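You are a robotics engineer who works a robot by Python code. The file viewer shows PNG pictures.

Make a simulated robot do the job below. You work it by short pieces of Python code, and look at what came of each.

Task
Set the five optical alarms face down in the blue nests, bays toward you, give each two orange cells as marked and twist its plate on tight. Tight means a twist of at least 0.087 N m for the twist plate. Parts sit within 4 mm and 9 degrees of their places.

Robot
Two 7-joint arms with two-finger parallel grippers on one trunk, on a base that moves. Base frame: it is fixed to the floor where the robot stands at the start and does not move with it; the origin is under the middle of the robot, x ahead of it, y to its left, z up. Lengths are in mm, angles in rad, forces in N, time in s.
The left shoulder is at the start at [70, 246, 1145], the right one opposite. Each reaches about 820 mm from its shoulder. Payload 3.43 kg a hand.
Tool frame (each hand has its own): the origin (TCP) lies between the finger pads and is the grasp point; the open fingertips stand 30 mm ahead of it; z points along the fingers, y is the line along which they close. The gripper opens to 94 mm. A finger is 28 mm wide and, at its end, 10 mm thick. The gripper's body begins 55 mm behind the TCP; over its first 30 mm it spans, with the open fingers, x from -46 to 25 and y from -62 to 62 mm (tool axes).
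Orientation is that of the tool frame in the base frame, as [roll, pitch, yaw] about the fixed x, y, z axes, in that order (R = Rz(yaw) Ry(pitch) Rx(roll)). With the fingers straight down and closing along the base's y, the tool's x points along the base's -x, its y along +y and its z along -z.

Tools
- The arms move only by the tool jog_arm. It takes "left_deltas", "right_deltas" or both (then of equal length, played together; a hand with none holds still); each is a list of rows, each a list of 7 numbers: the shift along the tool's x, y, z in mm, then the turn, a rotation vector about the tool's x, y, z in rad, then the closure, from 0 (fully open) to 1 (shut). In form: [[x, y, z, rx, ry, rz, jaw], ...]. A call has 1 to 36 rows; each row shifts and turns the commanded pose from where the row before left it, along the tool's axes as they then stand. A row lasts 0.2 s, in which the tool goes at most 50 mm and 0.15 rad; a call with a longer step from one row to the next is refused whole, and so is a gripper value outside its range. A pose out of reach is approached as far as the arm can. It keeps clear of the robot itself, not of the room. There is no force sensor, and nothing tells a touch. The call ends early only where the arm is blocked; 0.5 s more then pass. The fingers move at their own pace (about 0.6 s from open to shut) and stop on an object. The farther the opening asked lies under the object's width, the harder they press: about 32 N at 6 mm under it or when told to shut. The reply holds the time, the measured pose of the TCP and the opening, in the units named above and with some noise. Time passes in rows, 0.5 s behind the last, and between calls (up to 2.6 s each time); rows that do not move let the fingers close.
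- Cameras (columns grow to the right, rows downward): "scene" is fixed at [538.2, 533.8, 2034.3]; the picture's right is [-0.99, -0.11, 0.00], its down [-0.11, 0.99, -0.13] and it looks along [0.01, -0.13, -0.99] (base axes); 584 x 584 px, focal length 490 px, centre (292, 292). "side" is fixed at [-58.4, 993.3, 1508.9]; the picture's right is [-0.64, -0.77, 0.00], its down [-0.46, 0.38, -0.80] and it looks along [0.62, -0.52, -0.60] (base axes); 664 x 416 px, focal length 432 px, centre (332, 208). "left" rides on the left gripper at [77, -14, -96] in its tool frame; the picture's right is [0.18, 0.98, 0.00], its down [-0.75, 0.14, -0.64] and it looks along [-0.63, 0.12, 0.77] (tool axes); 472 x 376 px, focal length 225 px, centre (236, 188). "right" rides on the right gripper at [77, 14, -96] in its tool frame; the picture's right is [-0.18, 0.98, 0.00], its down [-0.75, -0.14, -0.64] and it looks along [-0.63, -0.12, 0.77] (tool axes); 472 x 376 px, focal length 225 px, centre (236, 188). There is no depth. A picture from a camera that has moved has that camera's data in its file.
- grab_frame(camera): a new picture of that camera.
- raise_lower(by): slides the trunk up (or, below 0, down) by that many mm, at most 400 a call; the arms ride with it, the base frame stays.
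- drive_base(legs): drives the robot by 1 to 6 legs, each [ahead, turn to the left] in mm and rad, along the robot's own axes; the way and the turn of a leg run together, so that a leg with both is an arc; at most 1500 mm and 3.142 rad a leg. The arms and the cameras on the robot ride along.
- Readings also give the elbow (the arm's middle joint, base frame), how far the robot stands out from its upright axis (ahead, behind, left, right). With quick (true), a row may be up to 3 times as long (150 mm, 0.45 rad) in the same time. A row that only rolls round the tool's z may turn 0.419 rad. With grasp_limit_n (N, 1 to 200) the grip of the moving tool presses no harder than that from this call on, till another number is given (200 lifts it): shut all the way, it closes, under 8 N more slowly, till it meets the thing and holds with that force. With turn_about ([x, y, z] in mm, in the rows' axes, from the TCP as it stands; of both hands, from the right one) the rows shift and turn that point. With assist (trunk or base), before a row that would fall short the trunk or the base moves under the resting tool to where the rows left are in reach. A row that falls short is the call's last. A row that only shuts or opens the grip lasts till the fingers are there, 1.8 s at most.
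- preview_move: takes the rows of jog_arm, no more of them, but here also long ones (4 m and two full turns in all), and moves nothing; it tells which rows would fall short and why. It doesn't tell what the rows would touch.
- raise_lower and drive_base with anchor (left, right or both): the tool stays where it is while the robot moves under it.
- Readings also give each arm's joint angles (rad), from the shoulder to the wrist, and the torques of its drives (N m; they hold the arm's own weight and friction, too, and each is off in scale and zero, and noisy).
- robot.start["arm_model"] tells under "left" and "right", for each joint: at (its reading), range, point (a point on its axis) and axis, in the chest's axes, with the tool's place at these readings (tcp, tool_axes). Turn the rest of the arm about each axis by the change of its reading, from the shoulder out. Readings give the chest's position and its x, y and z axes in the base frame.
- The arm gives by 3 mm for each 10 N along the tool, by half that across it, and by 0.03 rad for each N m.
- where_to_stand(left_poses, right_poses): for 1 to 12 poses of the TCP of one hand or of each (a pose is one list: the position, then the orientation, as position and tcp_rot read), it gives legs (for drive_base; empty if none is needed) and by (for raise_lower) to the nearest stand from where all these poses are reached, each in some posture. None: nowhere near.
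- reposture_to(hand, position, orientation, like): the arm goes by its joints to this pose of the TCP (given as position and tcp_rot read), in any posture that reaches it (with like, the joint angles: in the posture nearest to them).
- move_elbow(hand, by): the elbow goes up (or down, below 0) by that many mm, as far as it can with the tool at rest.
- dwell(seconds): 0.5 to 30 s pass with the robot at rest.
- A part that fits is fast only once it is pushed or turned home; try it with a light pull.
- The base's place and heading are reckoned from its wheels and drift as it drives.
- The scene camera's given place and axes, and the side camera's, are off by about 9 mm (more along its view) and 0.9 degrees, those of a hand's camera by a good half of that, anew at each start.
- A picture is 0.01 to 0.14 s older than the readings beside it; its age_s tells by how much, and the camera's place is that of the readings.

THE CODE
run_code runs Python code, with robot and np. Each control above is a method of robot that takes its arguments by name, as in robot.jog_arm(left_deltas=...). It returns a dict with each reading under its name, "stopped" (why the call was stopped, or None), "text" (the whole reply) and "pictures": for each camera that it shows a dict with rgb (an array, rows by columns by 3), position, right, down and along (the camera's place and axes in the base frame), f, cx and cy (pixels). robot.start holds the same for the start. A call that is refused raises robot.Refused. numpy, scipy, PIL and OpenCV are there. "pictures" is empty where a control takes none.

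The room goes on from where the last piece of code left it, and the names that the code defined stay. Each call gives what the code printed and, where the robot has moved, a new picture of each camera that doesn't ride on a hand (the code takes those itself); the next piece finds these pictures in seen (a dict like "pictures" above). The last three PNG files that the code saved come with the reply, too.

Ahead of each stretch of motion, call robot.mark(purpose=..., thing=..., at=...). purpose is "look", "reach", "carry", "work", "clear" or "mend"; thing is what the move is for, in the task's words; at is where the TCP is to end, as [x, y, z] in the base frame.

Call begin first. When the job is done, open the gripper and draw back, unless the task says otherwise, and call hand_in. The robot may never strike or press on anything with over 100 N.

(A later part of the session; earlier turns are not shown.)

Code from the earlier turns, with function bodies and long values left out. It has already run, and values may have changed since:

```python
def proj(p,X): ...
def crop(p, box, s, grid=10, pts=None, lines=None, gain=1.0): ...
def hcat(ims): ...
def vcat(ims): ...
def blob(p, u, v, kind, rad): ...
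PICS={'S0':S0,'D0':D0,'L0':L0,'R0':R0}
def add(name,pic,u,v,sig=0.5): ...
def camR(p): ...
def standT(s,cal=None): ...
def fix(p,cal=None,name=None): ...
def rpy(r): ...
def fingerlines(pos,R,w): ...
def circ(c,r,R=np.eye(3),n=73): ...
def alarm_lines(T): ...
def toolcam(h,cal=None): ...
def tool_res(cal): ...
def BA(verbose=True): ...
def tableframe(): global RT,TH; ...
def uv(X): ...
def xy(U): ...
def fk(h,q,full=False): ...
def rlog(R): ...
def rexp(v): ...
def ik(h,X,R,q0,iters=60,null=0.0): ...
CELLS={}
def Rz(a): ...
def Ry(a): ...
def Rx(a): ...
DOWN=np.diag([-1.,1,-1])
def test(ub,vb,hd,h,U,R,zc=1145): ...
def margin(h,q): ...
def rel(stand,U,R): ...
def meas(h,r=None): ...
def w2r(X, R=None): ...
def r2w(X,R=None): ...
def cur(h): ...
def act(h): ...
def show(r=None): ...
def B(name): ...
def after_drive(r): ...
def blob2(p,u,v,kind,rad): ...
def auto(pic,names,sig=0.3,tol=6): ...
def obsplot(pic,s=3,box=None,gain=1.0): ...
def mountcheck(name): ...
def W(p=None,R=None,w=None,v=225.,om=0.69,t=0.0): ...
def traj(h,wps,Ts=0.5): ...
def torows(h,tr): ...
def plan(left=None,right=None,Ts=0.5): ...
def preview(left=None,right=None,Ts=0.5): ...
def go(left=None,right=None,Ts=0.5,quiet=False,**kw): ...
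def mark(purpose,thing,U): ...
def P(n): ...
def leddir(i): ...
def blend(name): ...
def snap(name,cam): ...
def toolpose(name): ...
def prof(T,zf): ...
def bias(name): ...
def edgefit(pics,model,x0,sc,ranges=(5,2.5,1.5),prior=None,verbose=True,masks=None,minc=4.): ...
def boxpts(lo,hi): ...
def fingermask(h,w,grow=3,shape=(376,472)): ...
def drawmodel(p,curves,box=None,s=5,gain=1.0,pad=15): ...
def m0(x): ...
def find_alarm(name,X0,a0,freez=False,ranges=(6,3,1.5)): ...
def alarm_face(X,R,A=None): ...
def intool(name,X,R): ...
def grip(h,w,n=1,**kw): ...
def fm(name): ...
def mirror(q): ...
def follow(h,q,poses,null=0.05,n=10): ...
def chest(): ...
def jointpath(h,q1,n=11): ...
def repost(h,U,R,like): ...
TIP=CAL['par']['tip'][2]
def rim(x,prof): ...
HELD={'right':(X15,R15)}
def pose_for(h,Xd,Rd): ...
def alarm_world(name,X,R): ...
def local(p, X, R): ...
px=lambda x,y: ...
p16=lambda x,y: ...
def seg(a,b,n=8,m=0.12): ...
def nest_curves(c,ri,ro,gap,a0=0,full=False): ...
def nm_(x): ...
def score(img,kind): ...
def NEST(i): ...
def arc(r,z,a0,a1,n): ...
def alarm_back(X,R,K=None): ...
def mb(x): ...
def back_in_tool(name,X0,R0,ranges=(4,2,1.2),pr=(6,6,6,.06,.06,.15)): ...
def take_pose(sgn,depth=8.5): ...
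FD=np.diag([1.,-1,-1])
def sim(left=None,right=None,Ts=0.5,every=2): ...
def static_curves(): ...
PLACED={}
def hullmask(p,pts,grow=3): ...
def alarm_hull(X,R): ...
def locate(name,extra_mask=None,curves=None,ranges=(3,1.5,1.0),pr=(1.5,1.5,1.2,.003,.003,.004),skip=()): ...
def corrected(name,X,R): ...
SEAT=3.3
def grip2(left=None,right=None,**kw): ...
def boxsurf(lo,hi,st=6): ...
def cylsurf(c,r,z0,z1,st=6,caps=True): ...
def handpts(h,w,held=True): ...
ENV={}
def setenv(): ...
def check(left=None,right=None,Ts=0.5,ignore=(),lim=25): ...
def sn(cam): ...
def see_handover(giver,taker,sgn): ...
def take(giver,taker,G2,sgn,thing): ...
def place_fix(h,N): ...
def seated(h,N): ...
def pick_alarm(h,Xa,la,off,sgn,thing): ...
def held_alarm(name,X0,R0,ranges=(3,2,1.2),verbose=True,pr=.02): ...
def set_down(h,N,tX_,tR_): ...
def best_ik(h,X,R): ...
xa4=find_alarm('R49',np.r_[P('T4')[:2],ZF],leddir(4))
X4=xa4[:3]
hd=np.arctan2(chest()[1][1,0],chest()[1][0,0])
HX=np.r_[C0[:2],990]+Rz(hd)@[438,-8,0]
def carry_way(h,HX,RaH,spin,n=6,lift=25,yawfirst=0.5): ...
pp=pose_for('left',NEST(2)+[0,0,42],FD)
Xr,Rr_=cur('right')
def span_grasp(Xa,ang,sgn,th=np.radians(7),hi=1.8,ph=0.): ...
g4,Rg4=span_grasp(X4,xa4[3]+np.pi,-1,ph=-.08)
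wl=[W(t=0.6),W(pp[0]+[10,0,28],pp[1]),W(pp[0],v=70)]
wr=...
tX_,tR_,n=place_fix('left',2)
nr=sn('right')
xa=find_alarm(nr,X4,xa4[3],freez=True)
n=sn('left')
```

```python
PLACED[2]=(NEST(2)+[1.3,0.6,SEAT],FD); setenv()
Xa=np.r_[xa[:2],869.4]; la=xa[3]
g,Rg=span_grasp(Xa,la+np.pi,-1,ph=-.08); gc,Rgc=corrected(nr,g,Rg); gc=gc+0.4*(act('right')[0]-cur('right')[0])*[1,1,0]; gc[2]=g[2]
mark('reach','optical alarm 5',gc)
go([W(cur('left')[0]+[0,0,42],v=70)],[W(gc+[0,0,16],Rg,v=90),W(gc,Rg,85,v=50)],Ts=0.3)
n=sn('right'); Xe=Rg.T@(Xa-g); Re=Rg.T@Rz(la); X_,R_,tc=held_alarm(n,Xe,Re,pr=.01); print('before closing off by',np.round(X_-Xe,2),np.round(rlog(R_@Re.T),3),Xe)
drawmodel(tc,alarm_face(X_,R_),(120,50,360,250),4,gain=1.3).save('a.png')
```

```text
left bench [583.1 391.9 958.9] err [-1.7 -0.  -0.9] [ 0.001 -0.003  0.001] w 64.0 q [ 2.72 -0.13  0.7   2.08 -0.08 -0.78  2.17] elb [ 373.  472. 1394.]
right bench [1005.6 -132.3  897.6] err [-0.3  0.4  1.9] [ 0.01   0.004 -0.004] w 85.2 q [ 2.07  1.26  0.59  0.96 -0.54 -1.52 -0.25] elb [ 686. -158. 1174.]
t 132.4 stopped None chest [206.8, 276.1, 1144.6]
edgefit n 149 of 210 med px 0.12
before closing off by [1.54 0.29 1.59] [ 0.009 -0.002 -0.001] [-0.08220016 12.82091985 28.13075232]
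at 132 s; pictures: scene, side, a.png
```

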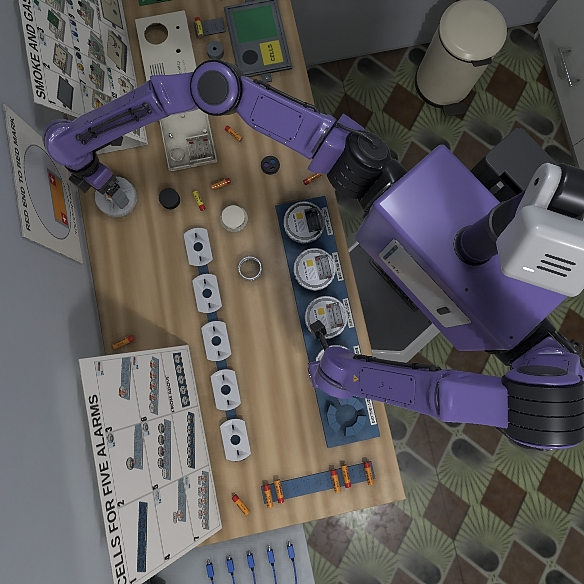

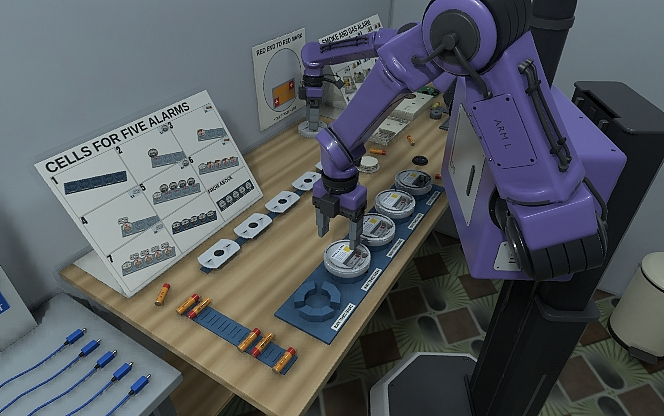

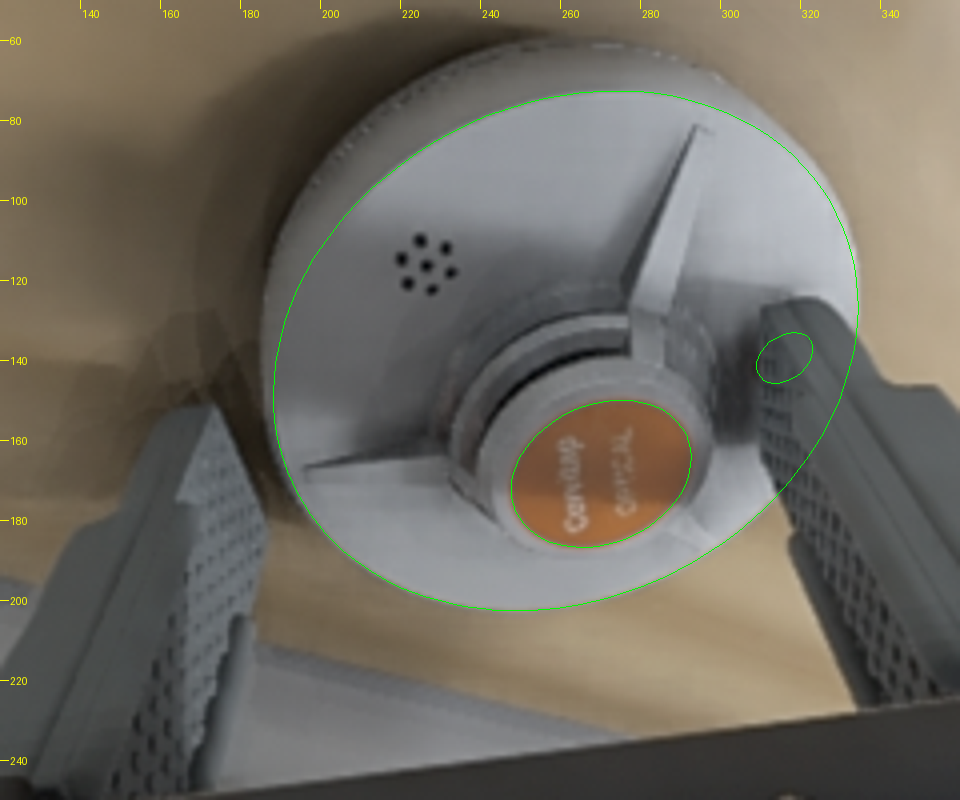

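```python
r=grip('right',60); n=sn('right'); X_,R_,tc=held_alarm(n,X_,R_,pr=.01); print('held',np.round(X_,2),np.round(rlog(R_@Re.T),3),Xe); HELD['right']=(X_,R_)
drawmodel(tc,alarm_face(X_,R_),(120,50,360,250),4,gain=1.3).save('a.png')
print('outer tip in alarm frame',R_.T@(np.array([0,-36,TIP])-X_))
ENV.pop('alarm4',None)
```

```text
left bench [583.  391.8 958.9] err [-1.7 -0.1 -0.9] [ 0.001 -0.003  0.001] w 64.0 q [ 2.72 -0.13  0.7   2.08 -0.08 -0.78  2.17] elb [ 373.  472. 1394.]
right bench [1004.9 -132.7  897.6] err [-1.   0.1  1.9] [ 0.012  0.008 -0.004] w 71.6 q [ 2.07  1.26  0.59  0.96 -0.53 -1.53 -0.24] elb [ 689. -157. 1169.]
t 133.0 stopped None chest [206.8, 275.9, 1144.7]
edgefit n 143 of 210 med px 0.12
held [ 1.58 12.82 30.44] [ 0.021 -0.004 -0.001] [-0.08220016 12.82091985 28.13075232]
outer tip in alarm frame [-48.5136725   -1.49861244  -5.59807475]
at 133 s; pictures: scene, side, a.png
```

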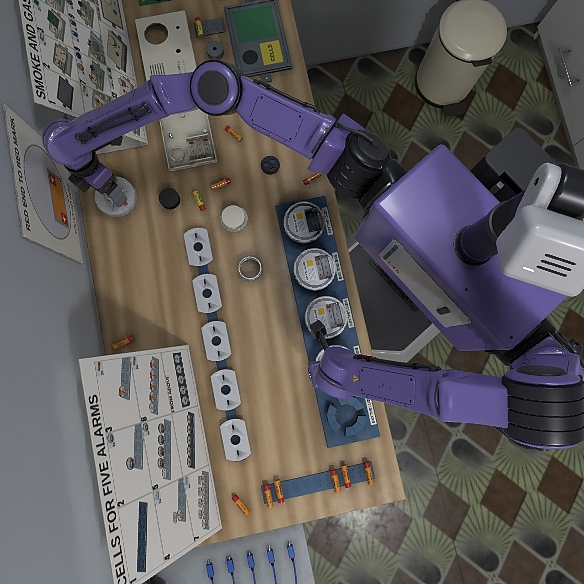

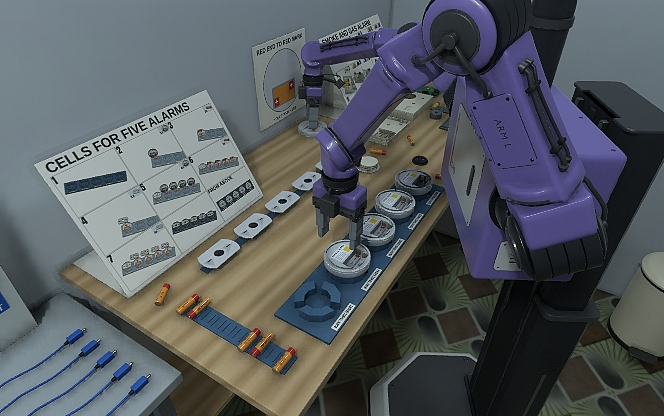

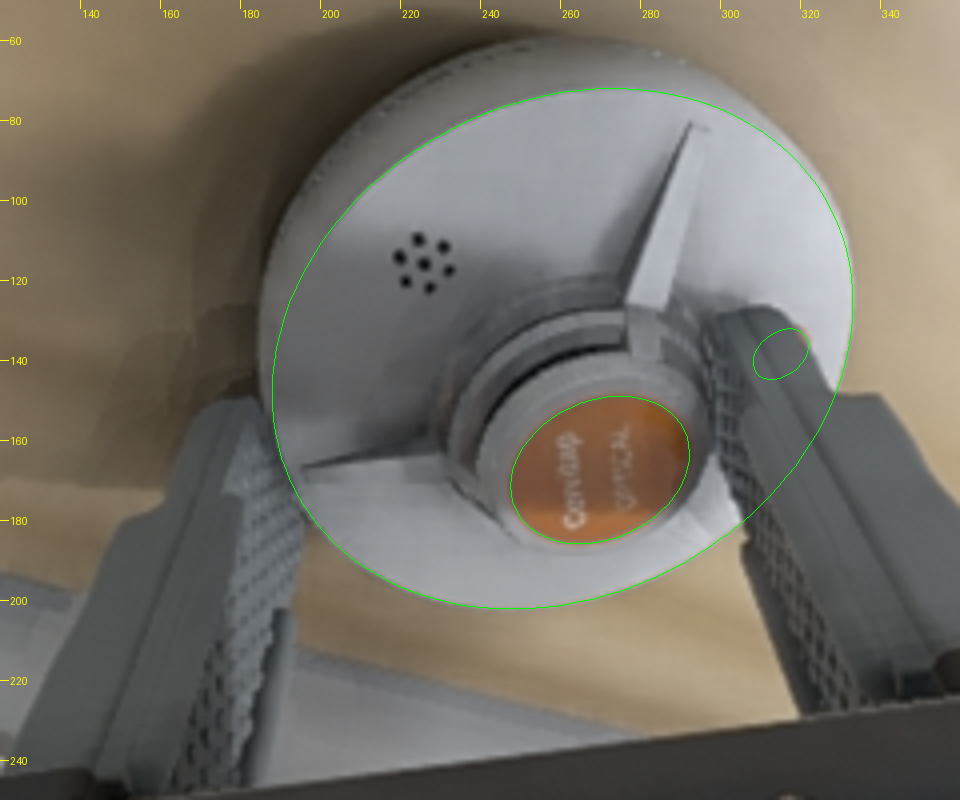

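```python
RaH=Rz(hd)@Rx(np.pi/2)@Rz(np.radians(90))
wr=carry_way('right',HX,RaH,np.radians(90),n=8,yawfirst=.4)
tX,tR=take_pose(-1); G=(HX+RaH@tX,RaH@tR)
Xl_,Rl_=cur('left'); pre=G[0]-28*G[1][:,2]
wl=[W(t=0.6),W(G[0]-50*G[1][:,2]+[0,0,5],G[1],65,om=.6),W(pre,v=50)]
print(HX,G[0],np.round(G[1],2))
check(wl,wr,lim=35); preview(wl,wr); sim(wl,wr)
```

```text
yaw change 0.20975630628273745
[664.94489868 413.60299611 990.        ] [ 645.63380944  447.66586403 1012.4335205 ] [[-0.87 -0.    0.49]
 [-0.49 -0.   -0.87]
 [ 0.   -1.    0.  ]]
rows 24 
  l-placed2: 0:33 1:33 2:33 3:33 4:32 5:32 6:32 7:32 8:33 9:35 
  r-table: 0:-2 1:5 2:15 3:26 
  r-sheet2: 0:24 1:26 2:30 
  r-wall: 0:26 1:26 2:27 3:34 
  r-black: 4:33 5:32 
  r-plate4: 22:28 23:25 
  hands: 22:25 23:19 
  r-plate3: 23:33
24 rows: every row is in reach
0 l [585. 392. 960.] z[-0.  0. -1.] cam[ 584.  302. 1065.] r [1006. -133.  898.] z[-0.   0.1 -1. ] cam[ 940. -207.  995.]
2 l [585. 392. 960.] z[-0.  0. -1.] cam[ 584.  302. 1065.] r [1004. -130.  915.] z[-0.   0.1 -1. ] cam[ 939. -204. 1012.]
4 l [587. 397. 963.] z[ 0.1 -0.  -1. ] cam[ 574.  312. 1071.] r [982. -95. 936.] z[-0.   0.2 -1. ] cam[ 915. -168. 1033.]
6 l [591. 410. 970.] z[ 0.2 -0.2 -1. ] cam[ 551.  340. 1082.] r [949. -43. 956.] z[-0.1  0.2 -1. ] cam[ 884. -120. 1051.]
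8 l [596. 423. 978.] z[ 0.4 -0.3 -0.9] cam[ 528.  370. 1086.] r [915.  10. 976.] z[-0.2  0.4 -0.9] cam[ 855.  -78. 1064.]
10 l [601. 436. 985.] z[ 0.5 -0.4 -0.8] cam[ 509.  403. 1084.] r [880.  63. 992.] z[-0.2  0.5 -0.8] cam[ 825.  -36. 1071.]
12 l [606. 449. 993.] z[ 0.6 -0.6 -0.6] cam[ 495.  437. 1075.] r [846. 118. 999.] z[-0.3  0.7 -0.7] cam[ 796.    8. 1066.]
14 l [ 610.  462. 1000.] z[ 0.6 -0.7 -0.4] cam[ 486.  470. 1061.] r [811. 174. 995.] z[-0.3  0.8 -0.5] cam[ 767.   53. 1048.]
16 l [ 615.  475. 1008.] z[ 0.6 -0.8 -0.2] cam[ 484.  502. 1043.] r [777. 229. 989.] z[-0.4  0.8 -0.4] cam[ 737.  101. 1025.]
18 l [ 620.  486. 1015.] z[ 0.5 -0.9 -0.1] cam[ 489.  529. 1024.] r [743. 284. 983.] z[-0.4  0.9 -0.2] cam[ 705.  152. 1002.]
20 l [ 628.  479. 1014.] z[ 0.5 -0.9  0. ] cam[ 498.  526. 1014.] r [709. 340. 978.] z[-0.4  0.9 -0. ] cam[672. 206. 979.]
22 l [ 632.  472. 1012.] z[ 0.5 -0.9  0. ] cam[ 502.  519. 1012.] r [682. 383. 974.] z[-0.4  0.9  0.1] cam[645. 250. 961.]
at 133 s; pictures: scene, side
```

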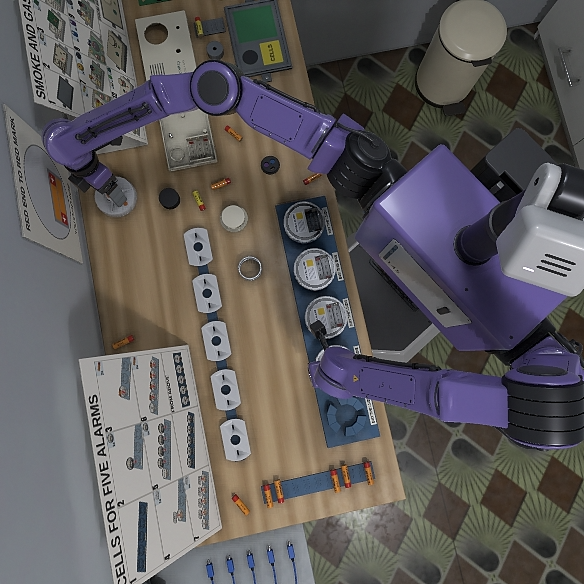

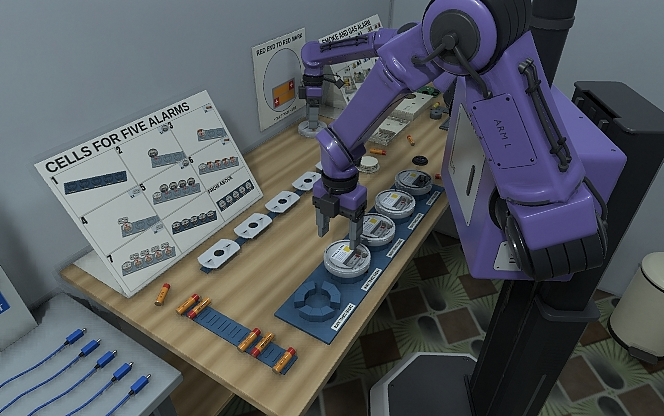

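```python
HX[2]=1020
wr=carry_way('right',HX,RaH,np.radians(90),n=8,yawfirst=.4)
G=(HX+RaH@tX,RaH@tR); pre=G[0]-28*G[1][:,2]
wl=[W(t=0.6),W(G[0]-50*G[1][:,2],G[1],65,om=.6),W(pre,v=40)]
check(wl,wr,lim=30); preview(wl,wr)
mark('carry','optical alarm 5',wr[-1]['p'])
go(wl,wr)
G2=see_handover('right','left',-1)
print(np.round(G2[0]-G[0],1))
```

```text
yaw change 0.20975630628273745
rows 24 
  r-table: 0:-1 1:5 2:16 3:29 
  r-sheet2: 0:24 1:26 2:30 
  r-wall: 0:26 1:26 2:27 
  hands: 22:27 23:19
24 rows: every row is in reach
left bench [ 630.5  472.4 1042.3] err [-1.4  0.4 -0.1] [-0.003 -0.002  0.001] w 64.0 q [ 1.34  1.13  1.53  2.04  0.23 -0.77 -0.1 ] elb [ 224.  742. 1109.]
right bench [ 679.4  390.2 1004.8] err [1.2 1.6 1.8] [-0.     0.    -0.003] w 71.7 q [ 1.56  0.98  1.09  1.99  0.9  -0.83 -0.75] elb [ 734.  -81. 1129.]
t 138.3 stopped None chest [208.7, 275.3, 1145.0]
edgefit n 141 of 210 med px 0.18
slip in giver [-0.09  0.05  0.31] [-0.004 -0.023 -0.001]
edgefit n 249 of 260 med px 0.12
taker sees [ 0.55  0.09 -0.56] [ 0.006  0.02  -0.004]
[1.4 2.7 1.2]
at 138 s; pictures: scene, side, a.png
```

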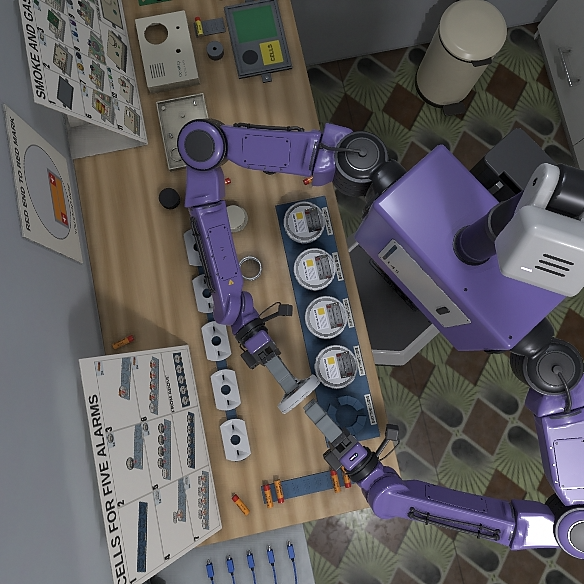

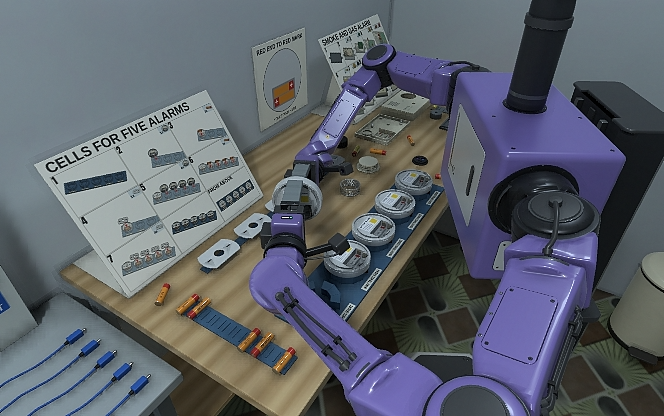

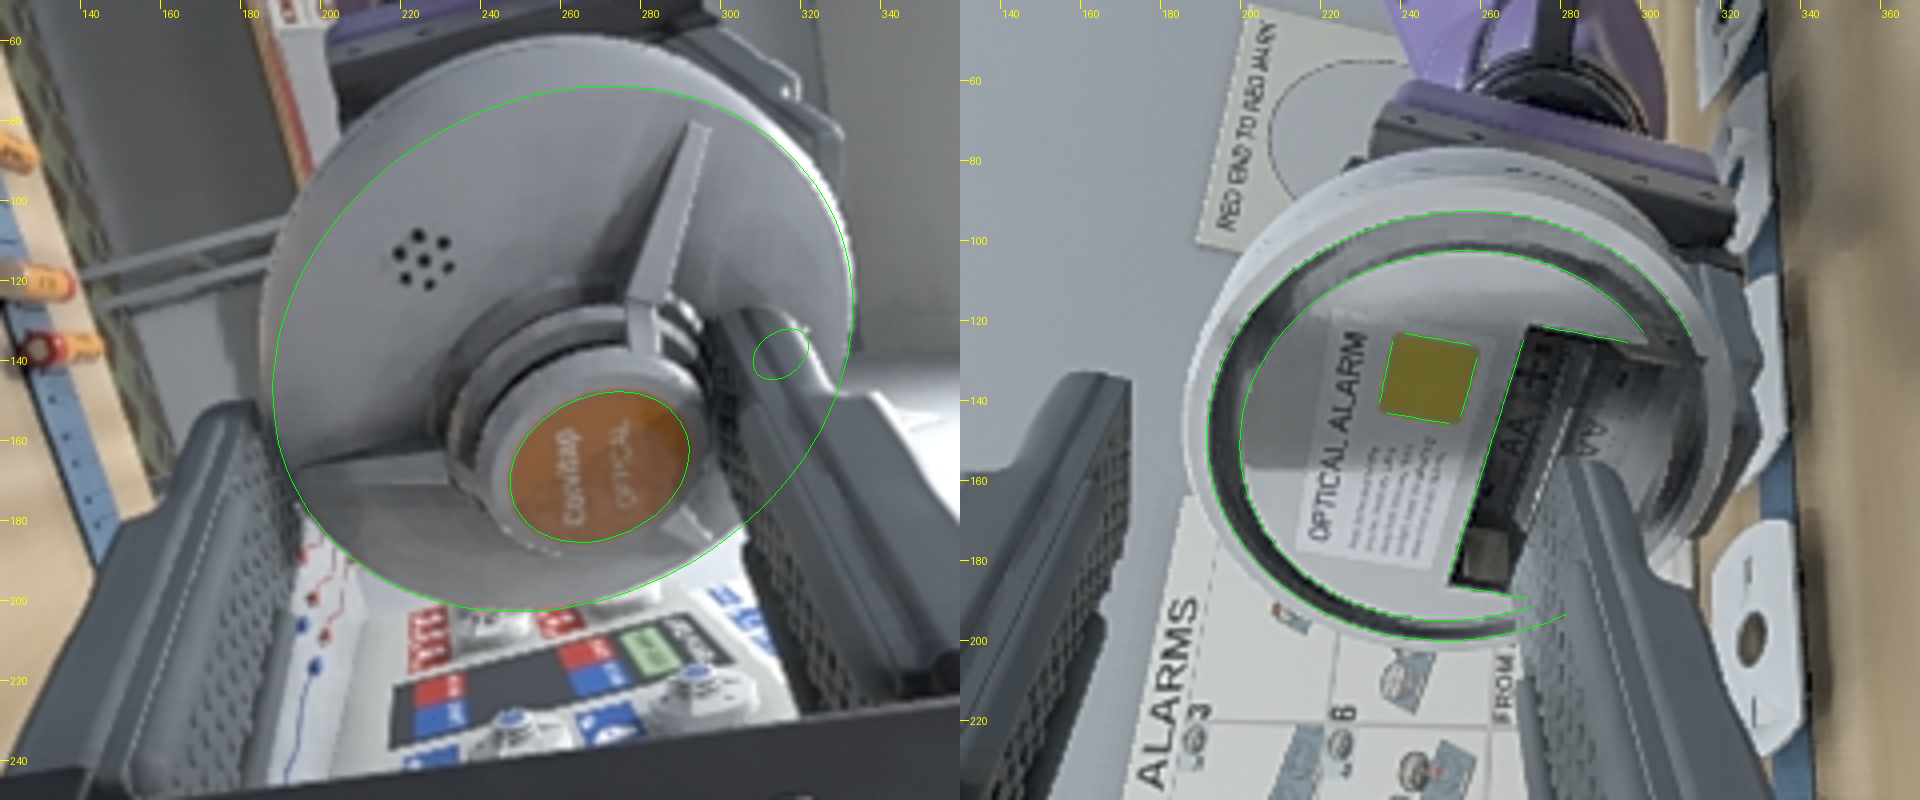

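```python
take('right','left',G2,-1,'optical alarm 5')
# pictures for the cell work
s=sn('scene'); d=sn('side'); print(s,d)
ims=[]
for k,(c,a) in CELLS.items():
    e=np.array([np.cos(a),np.sin(a),0]); p=B(s); q=proj(p,c)
    ims.append(crop(p,(q[0]-20,q[1]-20,q[0]+20,q[1]+20),9,10,lines=[proj(p,np.array([c-25*e,c+25*e]))],gain=1.3))
vcat([hcat(ims[:5]),hcat(ims[5:])]).save('b.png')
```

```text
edgefit n 237 of 260 med px 0.12
before closing off by [-0.43 -0.61 -0.1 ] [ 0.003  0.003 -0.004]
left bench [ 645.2  451.1 1044.1] err [-1.2  0.6  0.5] [ 0.002 -0.001  0.002] w 53.1 q [ 1.3   1.05  1.57  2.01  0.18 -0.72 -0.08] elb [ 249.  738. 1103.]
right bench [ 679.5  390.5 1004.4] err [1.3 1.8 1.4] [-0.001 -0.    -0.003] w 71.7 q [ 1.56  0.97  1.09  1.99  0.9  -0.83 -0.75] elb [ 736.  -81. 1131.]
t 140.4 stopped None chest [207.9, 276.0, 1145.3]
left bench [ 645.2  451.2 1043.8] err [-1.2  0.6  0.2] [ 0.004 -0.     0.002] w 53.1 q [ 1.3   1.05  1.57  2.01  0.18 -0.72 -0.08] elb [ 249.  738. 1103.]
right bench [ 679.6  390.5 1003.1] err [1.4 1.9 0.1] [-0.     0.    -0.003] w 89.5 q [ 1.55  0.97  1.09  1.99  0.9  -0.83 -0.75] elb [ 736.  -81. 1131.]
t 141.0 stopped None chest [208.0, 276.0, 1145.3]
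edgefit n 213 of 260 med px 0.13
held [-0.55 21.95 39.04] [ 0.001  0.003 -0.004]
S72 D73
at 141 s; pictures: scene, side, a.png, b.png
```

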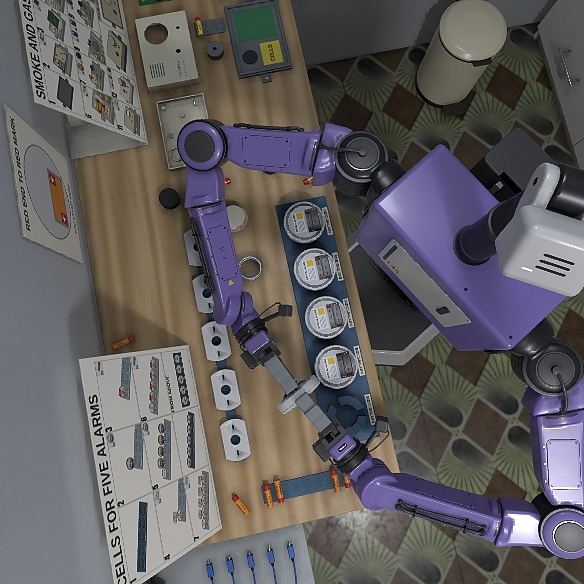

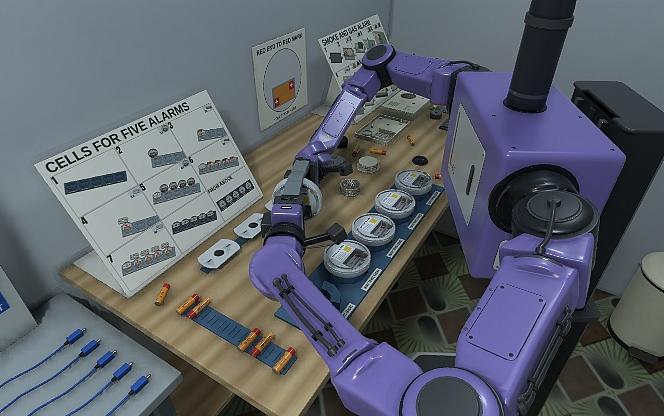

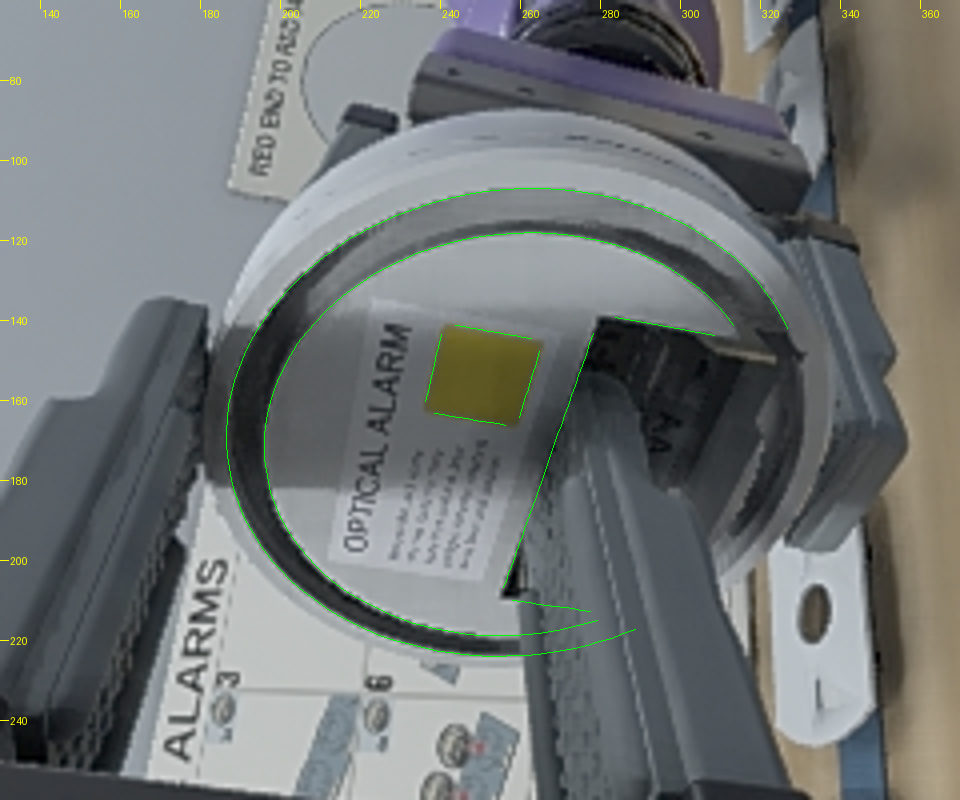

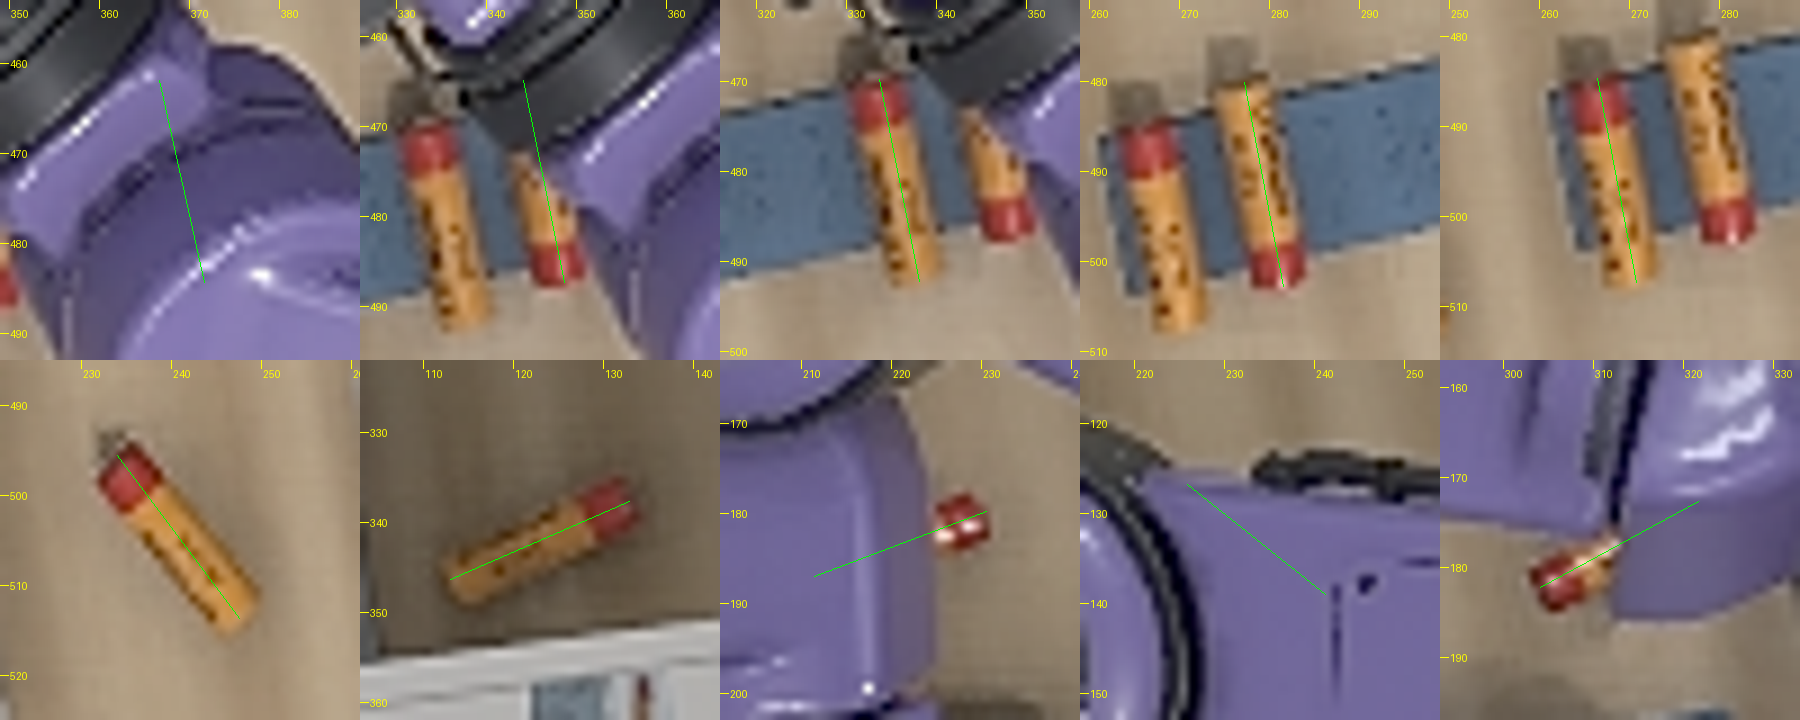

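```python
print([k for k in PICS])
import io,contextlib
def quiet(f,*a,**k):
    with contextlib.redirect_stdout(io.StringIO()): return f(*a,**k)
tX,tR=take_pose(-1)
VIEWS={}
for k in ['L59','L69']:
    if k in PICS:
        Xl,Rl,tc=quiet(back_in_tool,k,-tR.T@tX+[0,0,28],tR.T); VIEWS[k]=local(tc,Xl,Rl)
ims=[]
for k,p in VIEWS.items():
    q=proj(p,np.array([[-5,-29,-18.5],[-38,-29,-18.5],[-5,29,-18.5],[-38,29,-18.5]]))
    ims.append(crop(p,(*(q.min(0)-5),*(q.max(0)+5)),11,10,gain=2.0))
hcat(ims).save('a.png')
```

```text
['S0', 'D0', 'L0', 'R0', 'L1', 'R1', 'S1', 'D1', 'L2', 'D2', 'S2', 'L3', 'D3', 'L4', 'D4', 'L5', 'D5', 'L6', 'D6', 'L7', 'D7', 'L8', 'D8', 'L9', 'L10', 'D10', 'L11', 'D11', 'L12', 'R12', 'D12', 'S12', 'R13', 'L13', 'R14', 'R15', 'L15', 'R16', 'L16', 'R17', 'L17', 'L18', 'L19', 'R19', 'L20', 'L21', 'R21', 'L22', 'D22', 'L23', 'L24', 'R25', 'R26', 'L26', 'R31', 'L32', 'L33', 'L34', 'L35', 'R36', 'L37', 'R38', 'L39', 'L40', 'L41', 'L42', 'R43', 'R44', 'R45', 'R46', 'R47', 'L48', 'R49', 'S50', 'D51', 'R52', 'R53', 'R54', 'R55', 'R56', 'R57', 'R58', 'L59', 'L60', 'L61', 'L62', 'R63', 'L64', 'L65', 'R66', 'R67', 'R68', 'L69', 'L70', 'L71', 'S72', 'D73']
at 141 s; pictures: a.png
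```

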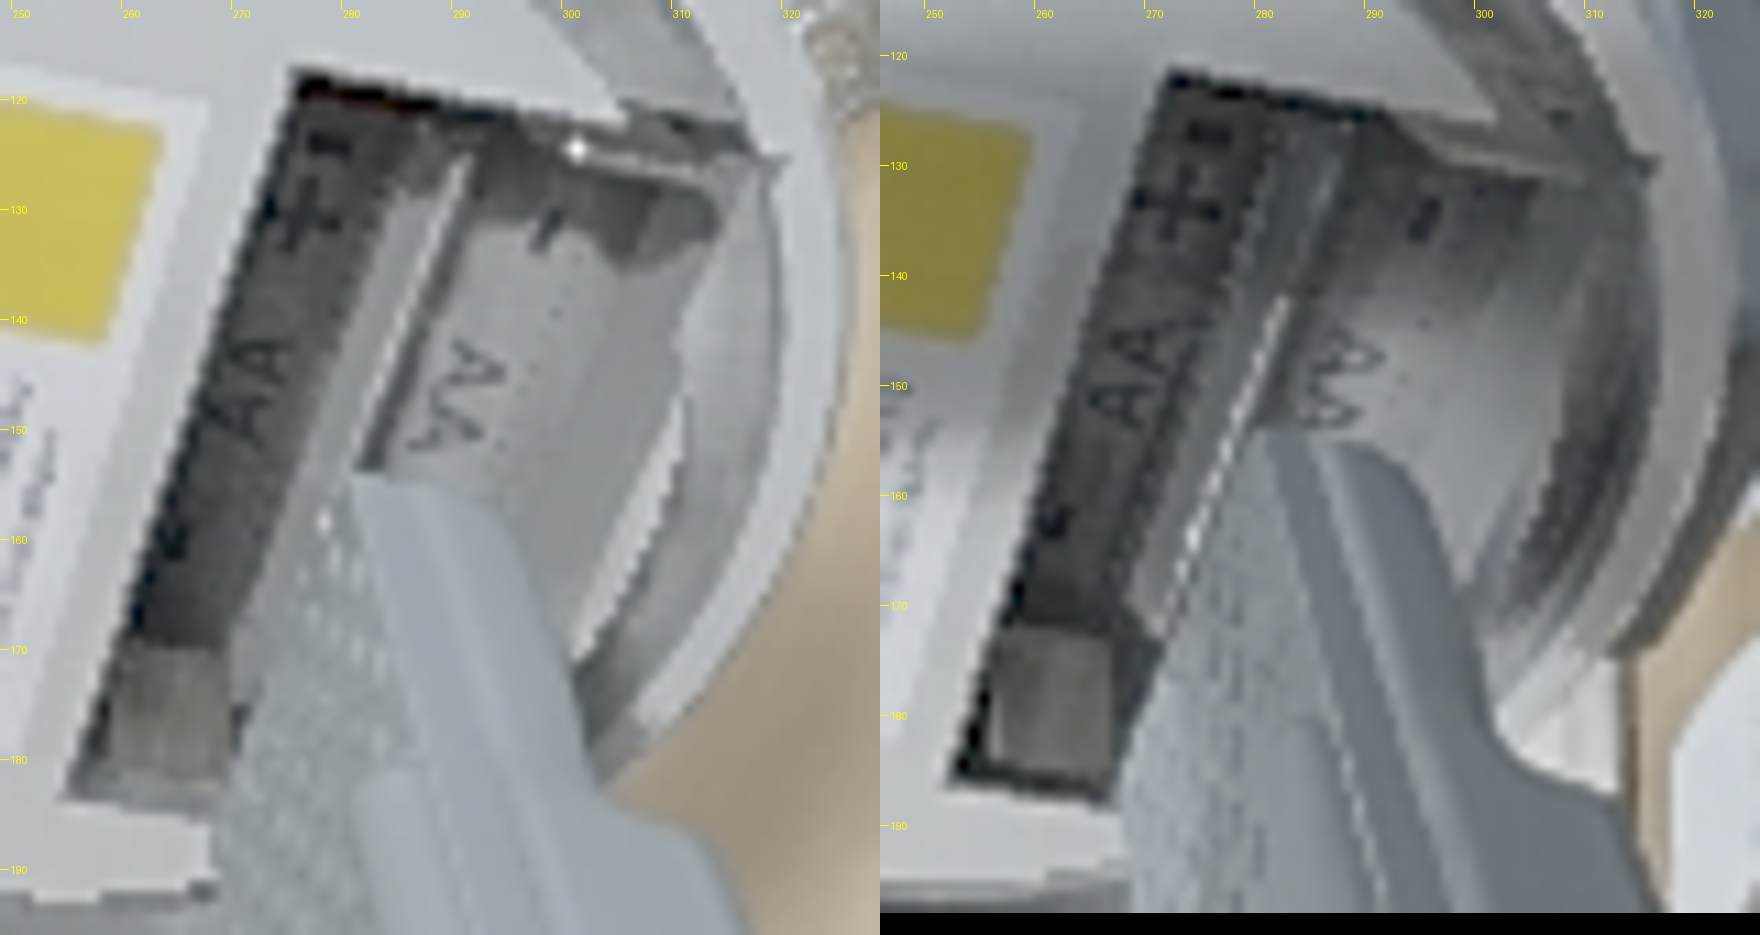

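```python
p=VIEWS['L59']; print(p['position'])
def onplane(p,u,v,ax,val):
    o=p['position']; d=p['along']+p['right']*(u-p['cx'])/p['f']+p['down']*(v-p['cy'])/p['f']; return o+d*(val-o[ax])/d[ax]
for nm_,pts in dict(in_low=[(259.3,168.9),(270,170)],in_top=[(258.7,180.7),(269.5,182)],out_low=[(299,125.2),(313,128)],div=[(292,124),(282,153)]).items():
    for z in(-18.5,-15,-11,-7,-3.7): print(nm_,z,[np.round(onplane(p,*q,2,z)[:2],1) for q in pts])
```

```text
[  29.7725564    81.16818625 -159.31229929]
in_low -18.5 [array([ -5.1, -13.5]), array([-13.4, -12.9])]
in_low -15 [array([ -6. , -15.9]), array([-14.4, -15.2])]
in_low -11 [array([ -7. , -18.6]), array([-15.7, -17.9])]
in_low -7 [array([ -8. , -21.3]), array([-16.9, -20.5])]
in_low -3.7 [array([ -8.8, -23.5]), array([-17.9, -22.7])]
in_top -18.5 [array([ -7.6, -24.7]), array([-16.4, -24.2])]
in_top -15 [array([ -8.5, -27.3]), array([-17.5, -26.8])]
in_top -11 [array([ -9.6, -30.3]), array([-18.8, -29.8])]
in_top -7 [array([-10.7, -33.3]), array([-20.1, -32.8])]
in_top -3.7 [array([-11.5, -35.8]), array([-21.2, -35.3])]
out_low -18.5 [array([-21.6,  25.8]), array([-31.4,  25.8])]
out_low -15 [array([-22.9,  24.5]), array([-32.9,  24.4])]
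out_low -11 [array([-24.3,  22.9]), array([-34.7,  22.9])]
out_low -7 [array([-25.8,  21.3]), array([-36.4,  21.3])]
out_low -3.7 [array([-27.,  20.]), array([-37.8,  20. ])]
div -18.5 [array([-16.8,  25.7]), array([-17.5,   3.3])]
div -15 [array([-18. ,  24.3]), array([-18.7,   1.4])]
div -11 [array([-19.3,  22.8]), array([-20. ,  -0.8])]
div -7 [array([-20.6,  21.2]), array([-21.3,  -3. ])]
div -3.7 [array([-21.7,  19.9]), array([-22.4,  -4.8])]
at 141 s; pictures: none, as the robot has not moved
```

```python
c,a=CELLS['l2']; e=np.array([np.cos(a),np.sin(a),0]); c=np.r_[c[:2],858.4]
vis=[]
for k in PICS:
    p=B(k); 
    if (c-p['position'])@p['along']<50: continue
    q=proj(p,c); H_,W_=p['rgb'].shape[:2]
    if 5<q[0]<W_-5 and 5<q[1]<H_-5:
        o=score(p['rgb'],'orange')[int(q[1])-2:int(q[1])+3,int(q[0])-2:int(q[0])+3].max()
        if k[0] in 'LR' and o>45: vis.append((k,int(np.linalg.norm(c-p['position'])),int(o)))
print(vis)
ims=[]
L_=[seg([887,270,851.3],[1084,270,851.3],10),seg([887,270,851.3],[1039,270,1115],10)]
for k in['R49','R52']:
    p=B(k); ims.append(crop(p,(300,0,472,300),4,10,gain=1.5,lines=[proj(p,l) for l in L_]+[proj(p,np.array([c-25*e,c+25*e]))]))
p=B('S72'); ims.append(crop(p,(70,320,200,380),4,10,gain=1.3,lines=[proj(p,l) for l in L_]))
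hcat(ims).save('a.png')
```

```text
[('L0', 756, 72), ('R0', 886, 103), ('R13', 448, 108), ('R54', 238, 109), ('R55', 238, 107), ('R66', 453, 72), ('R67', 453, 76)]
at 141 s; pictures: a.png
```

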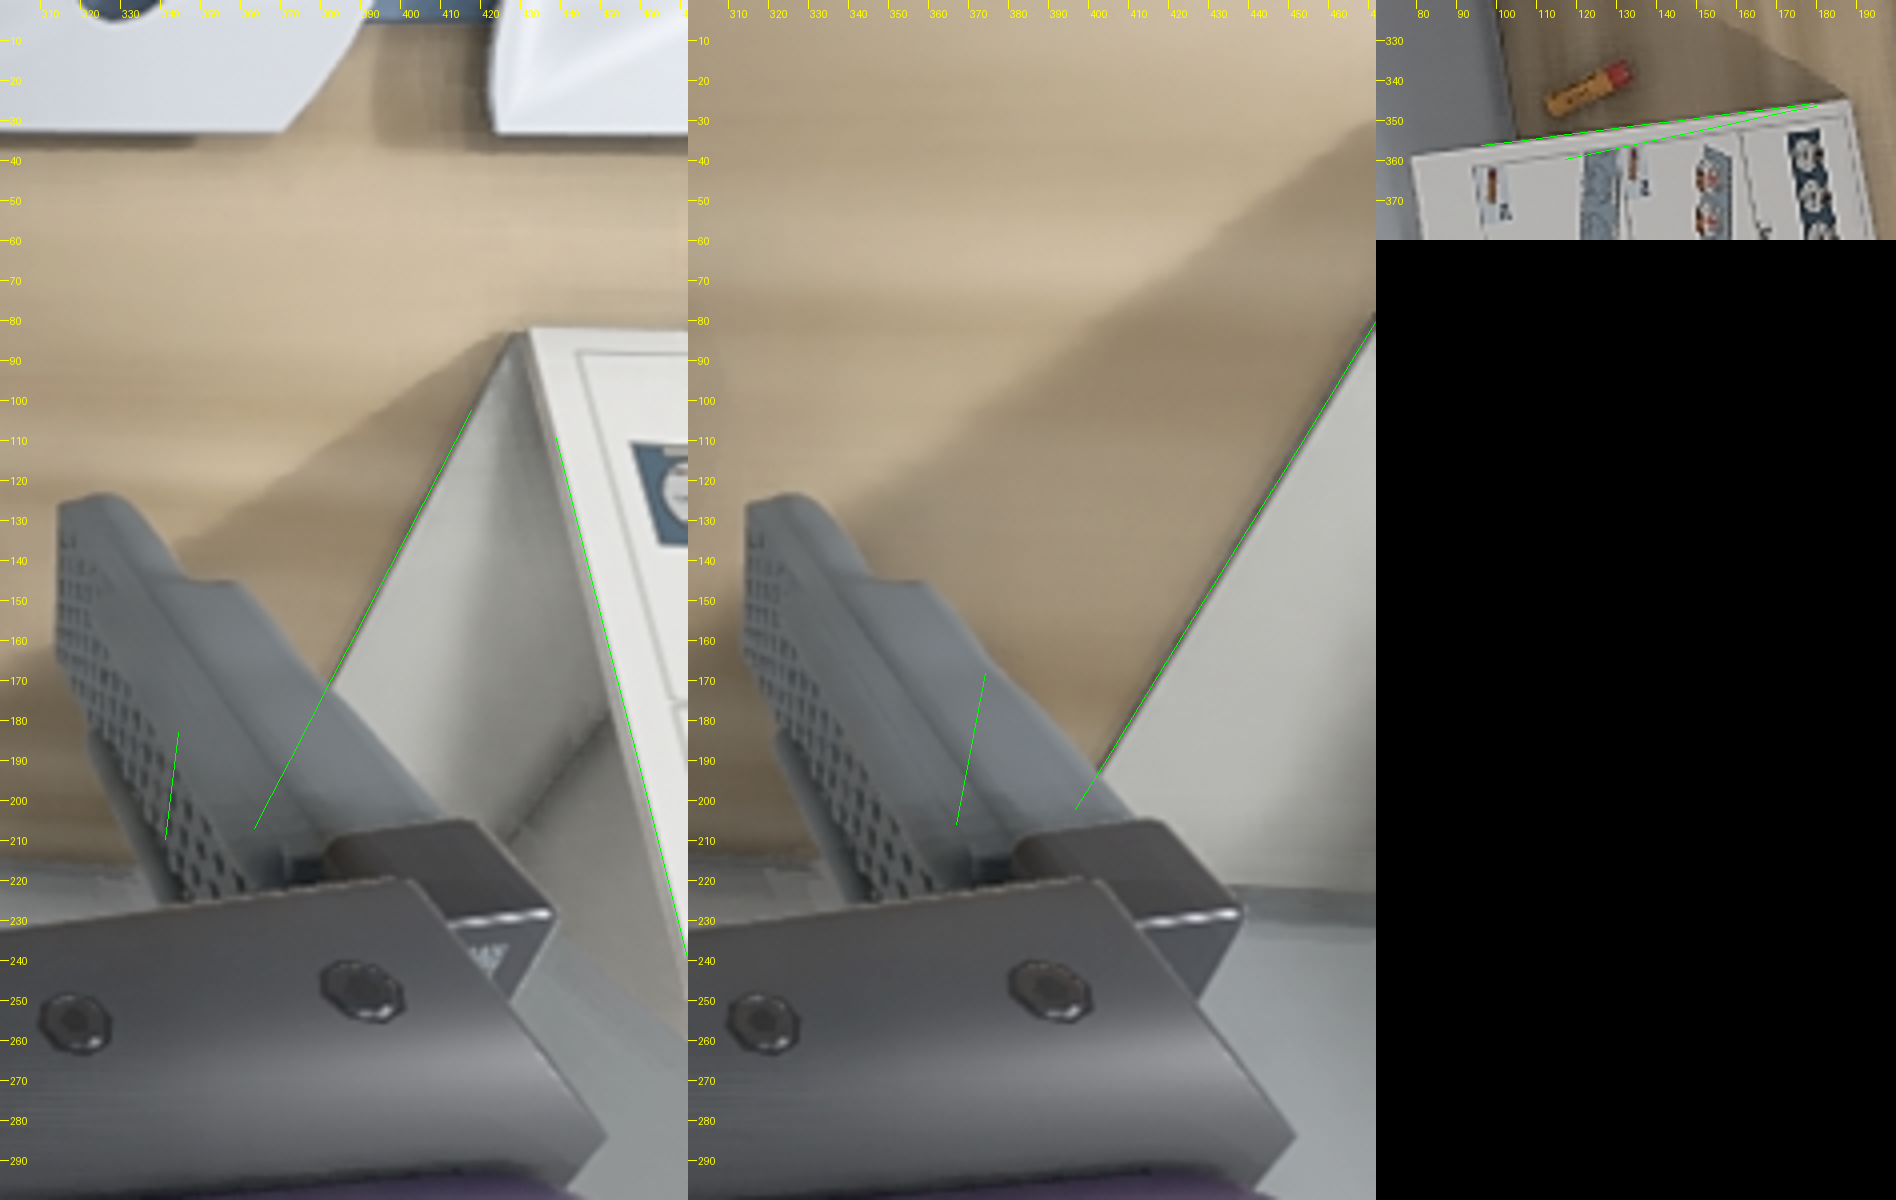

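```python
_score0=score
def score(img,kind):
    if kind=='sat':
        f=img.astype(float); return 200*(f[...,0]-f[...,2])/(f.sum(-1)+15)
    if kind=='rg':
        f=img.astype(float); return 300*(f[...,0]-f[...,1])/(f.sum(-1)+15)
    return _score0(img,kind)
CK=dict(r=7.1,a=-25.0,b=24.2,band=12.5)
def cell_curves(c,e,o,K=None):
    """c centre, e unit axis toward the red end, o camera position"""
    K=K or CK; r=K['r']; d=o-c; d=d-e*(d@e); D=np.linalg.norm(d); d/=D; s=np.cross(e,d); al=np.arccos(r/D)
    ring=lambda t,a0,a1,n=14,rr=r:np.array([c+t*e+rr*(np.cos(x)*d+np.sin(x)*s) for x in np.linspace(a0,a1,n)])
    out=[]
    for sg in(1,-1):
        q=r*(np.cos(al)*d+sg*np.sin(al)*s); out.append((seg(c+K['a']*e+q,c+K['b']*e+q,24,.04),'sat',0))
    out.append((ring(K['band'],-al*.8,al*.8),'rg',0))
    for t,sg in((K['a'],-1),(K['b'],1)):
        out.append((ring(t,-al*.75,al*.75),'sat',0))
    return out
def evec(a,el=0.): return np.array([np.cos(a)*np.cos(el),np.sin(a)*np.cos(el),np.sin(el)])
def find_cell(names,c0,a0,sz=.02,ranges=(4,2,1.2),verbose=True):
    if isinstance(names,str): names=[names]
    ps=[B(n) for n in names]
    def model(x): return [cv+((i,),) for i,p in enumerate(ps) for cv in cell_curves(x[:3],evec(x[3]),p['position'])]
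    return edgefit(ps,model,[*c0,a0],[1,1,1,.02],masks=[fm(n) for n in names],prior=np.array([10,10,sz,.3]),ranges=ranges,verbose=verbose)
x=find_cell(['R54'],c,a); print(x)
ims=[drawmodel(B(k),cell_curves(x[:3],evec(x[3]),B(k)['position']),None,10,gain=1.3,pad=10) for k in['R54','R66','S72']]
hcat(ims).save('a.png')
for k in['R55','R66','S72','R13']: print(k,find_cell([k],x[:3],x[3]))
```

```text
edgefit n 19 of 90 med px 0.23
[1033.88888682  225.5406389   858.39983207   -3.13514712]
edgefit n 22 of 90 med px 0.3
R55 [1033.92486962  225.09950891  858.39965484   -3.15482071]
edgefit n 4 of 90 med px 0.0
R66 [1033.88888682  225.5406389   858.39983207   -3.13514712]
edgefit n 82 of 90 med px 0.2
S72 [1035.37775949  232.63167242  858.39986514   -2.87857882]
edgefit n 4 of 90 med px 0.0
R13 [1033.88888682  225.5406389   858.39983207   -3.13514712]
at 141 s; pictures: a.png
```

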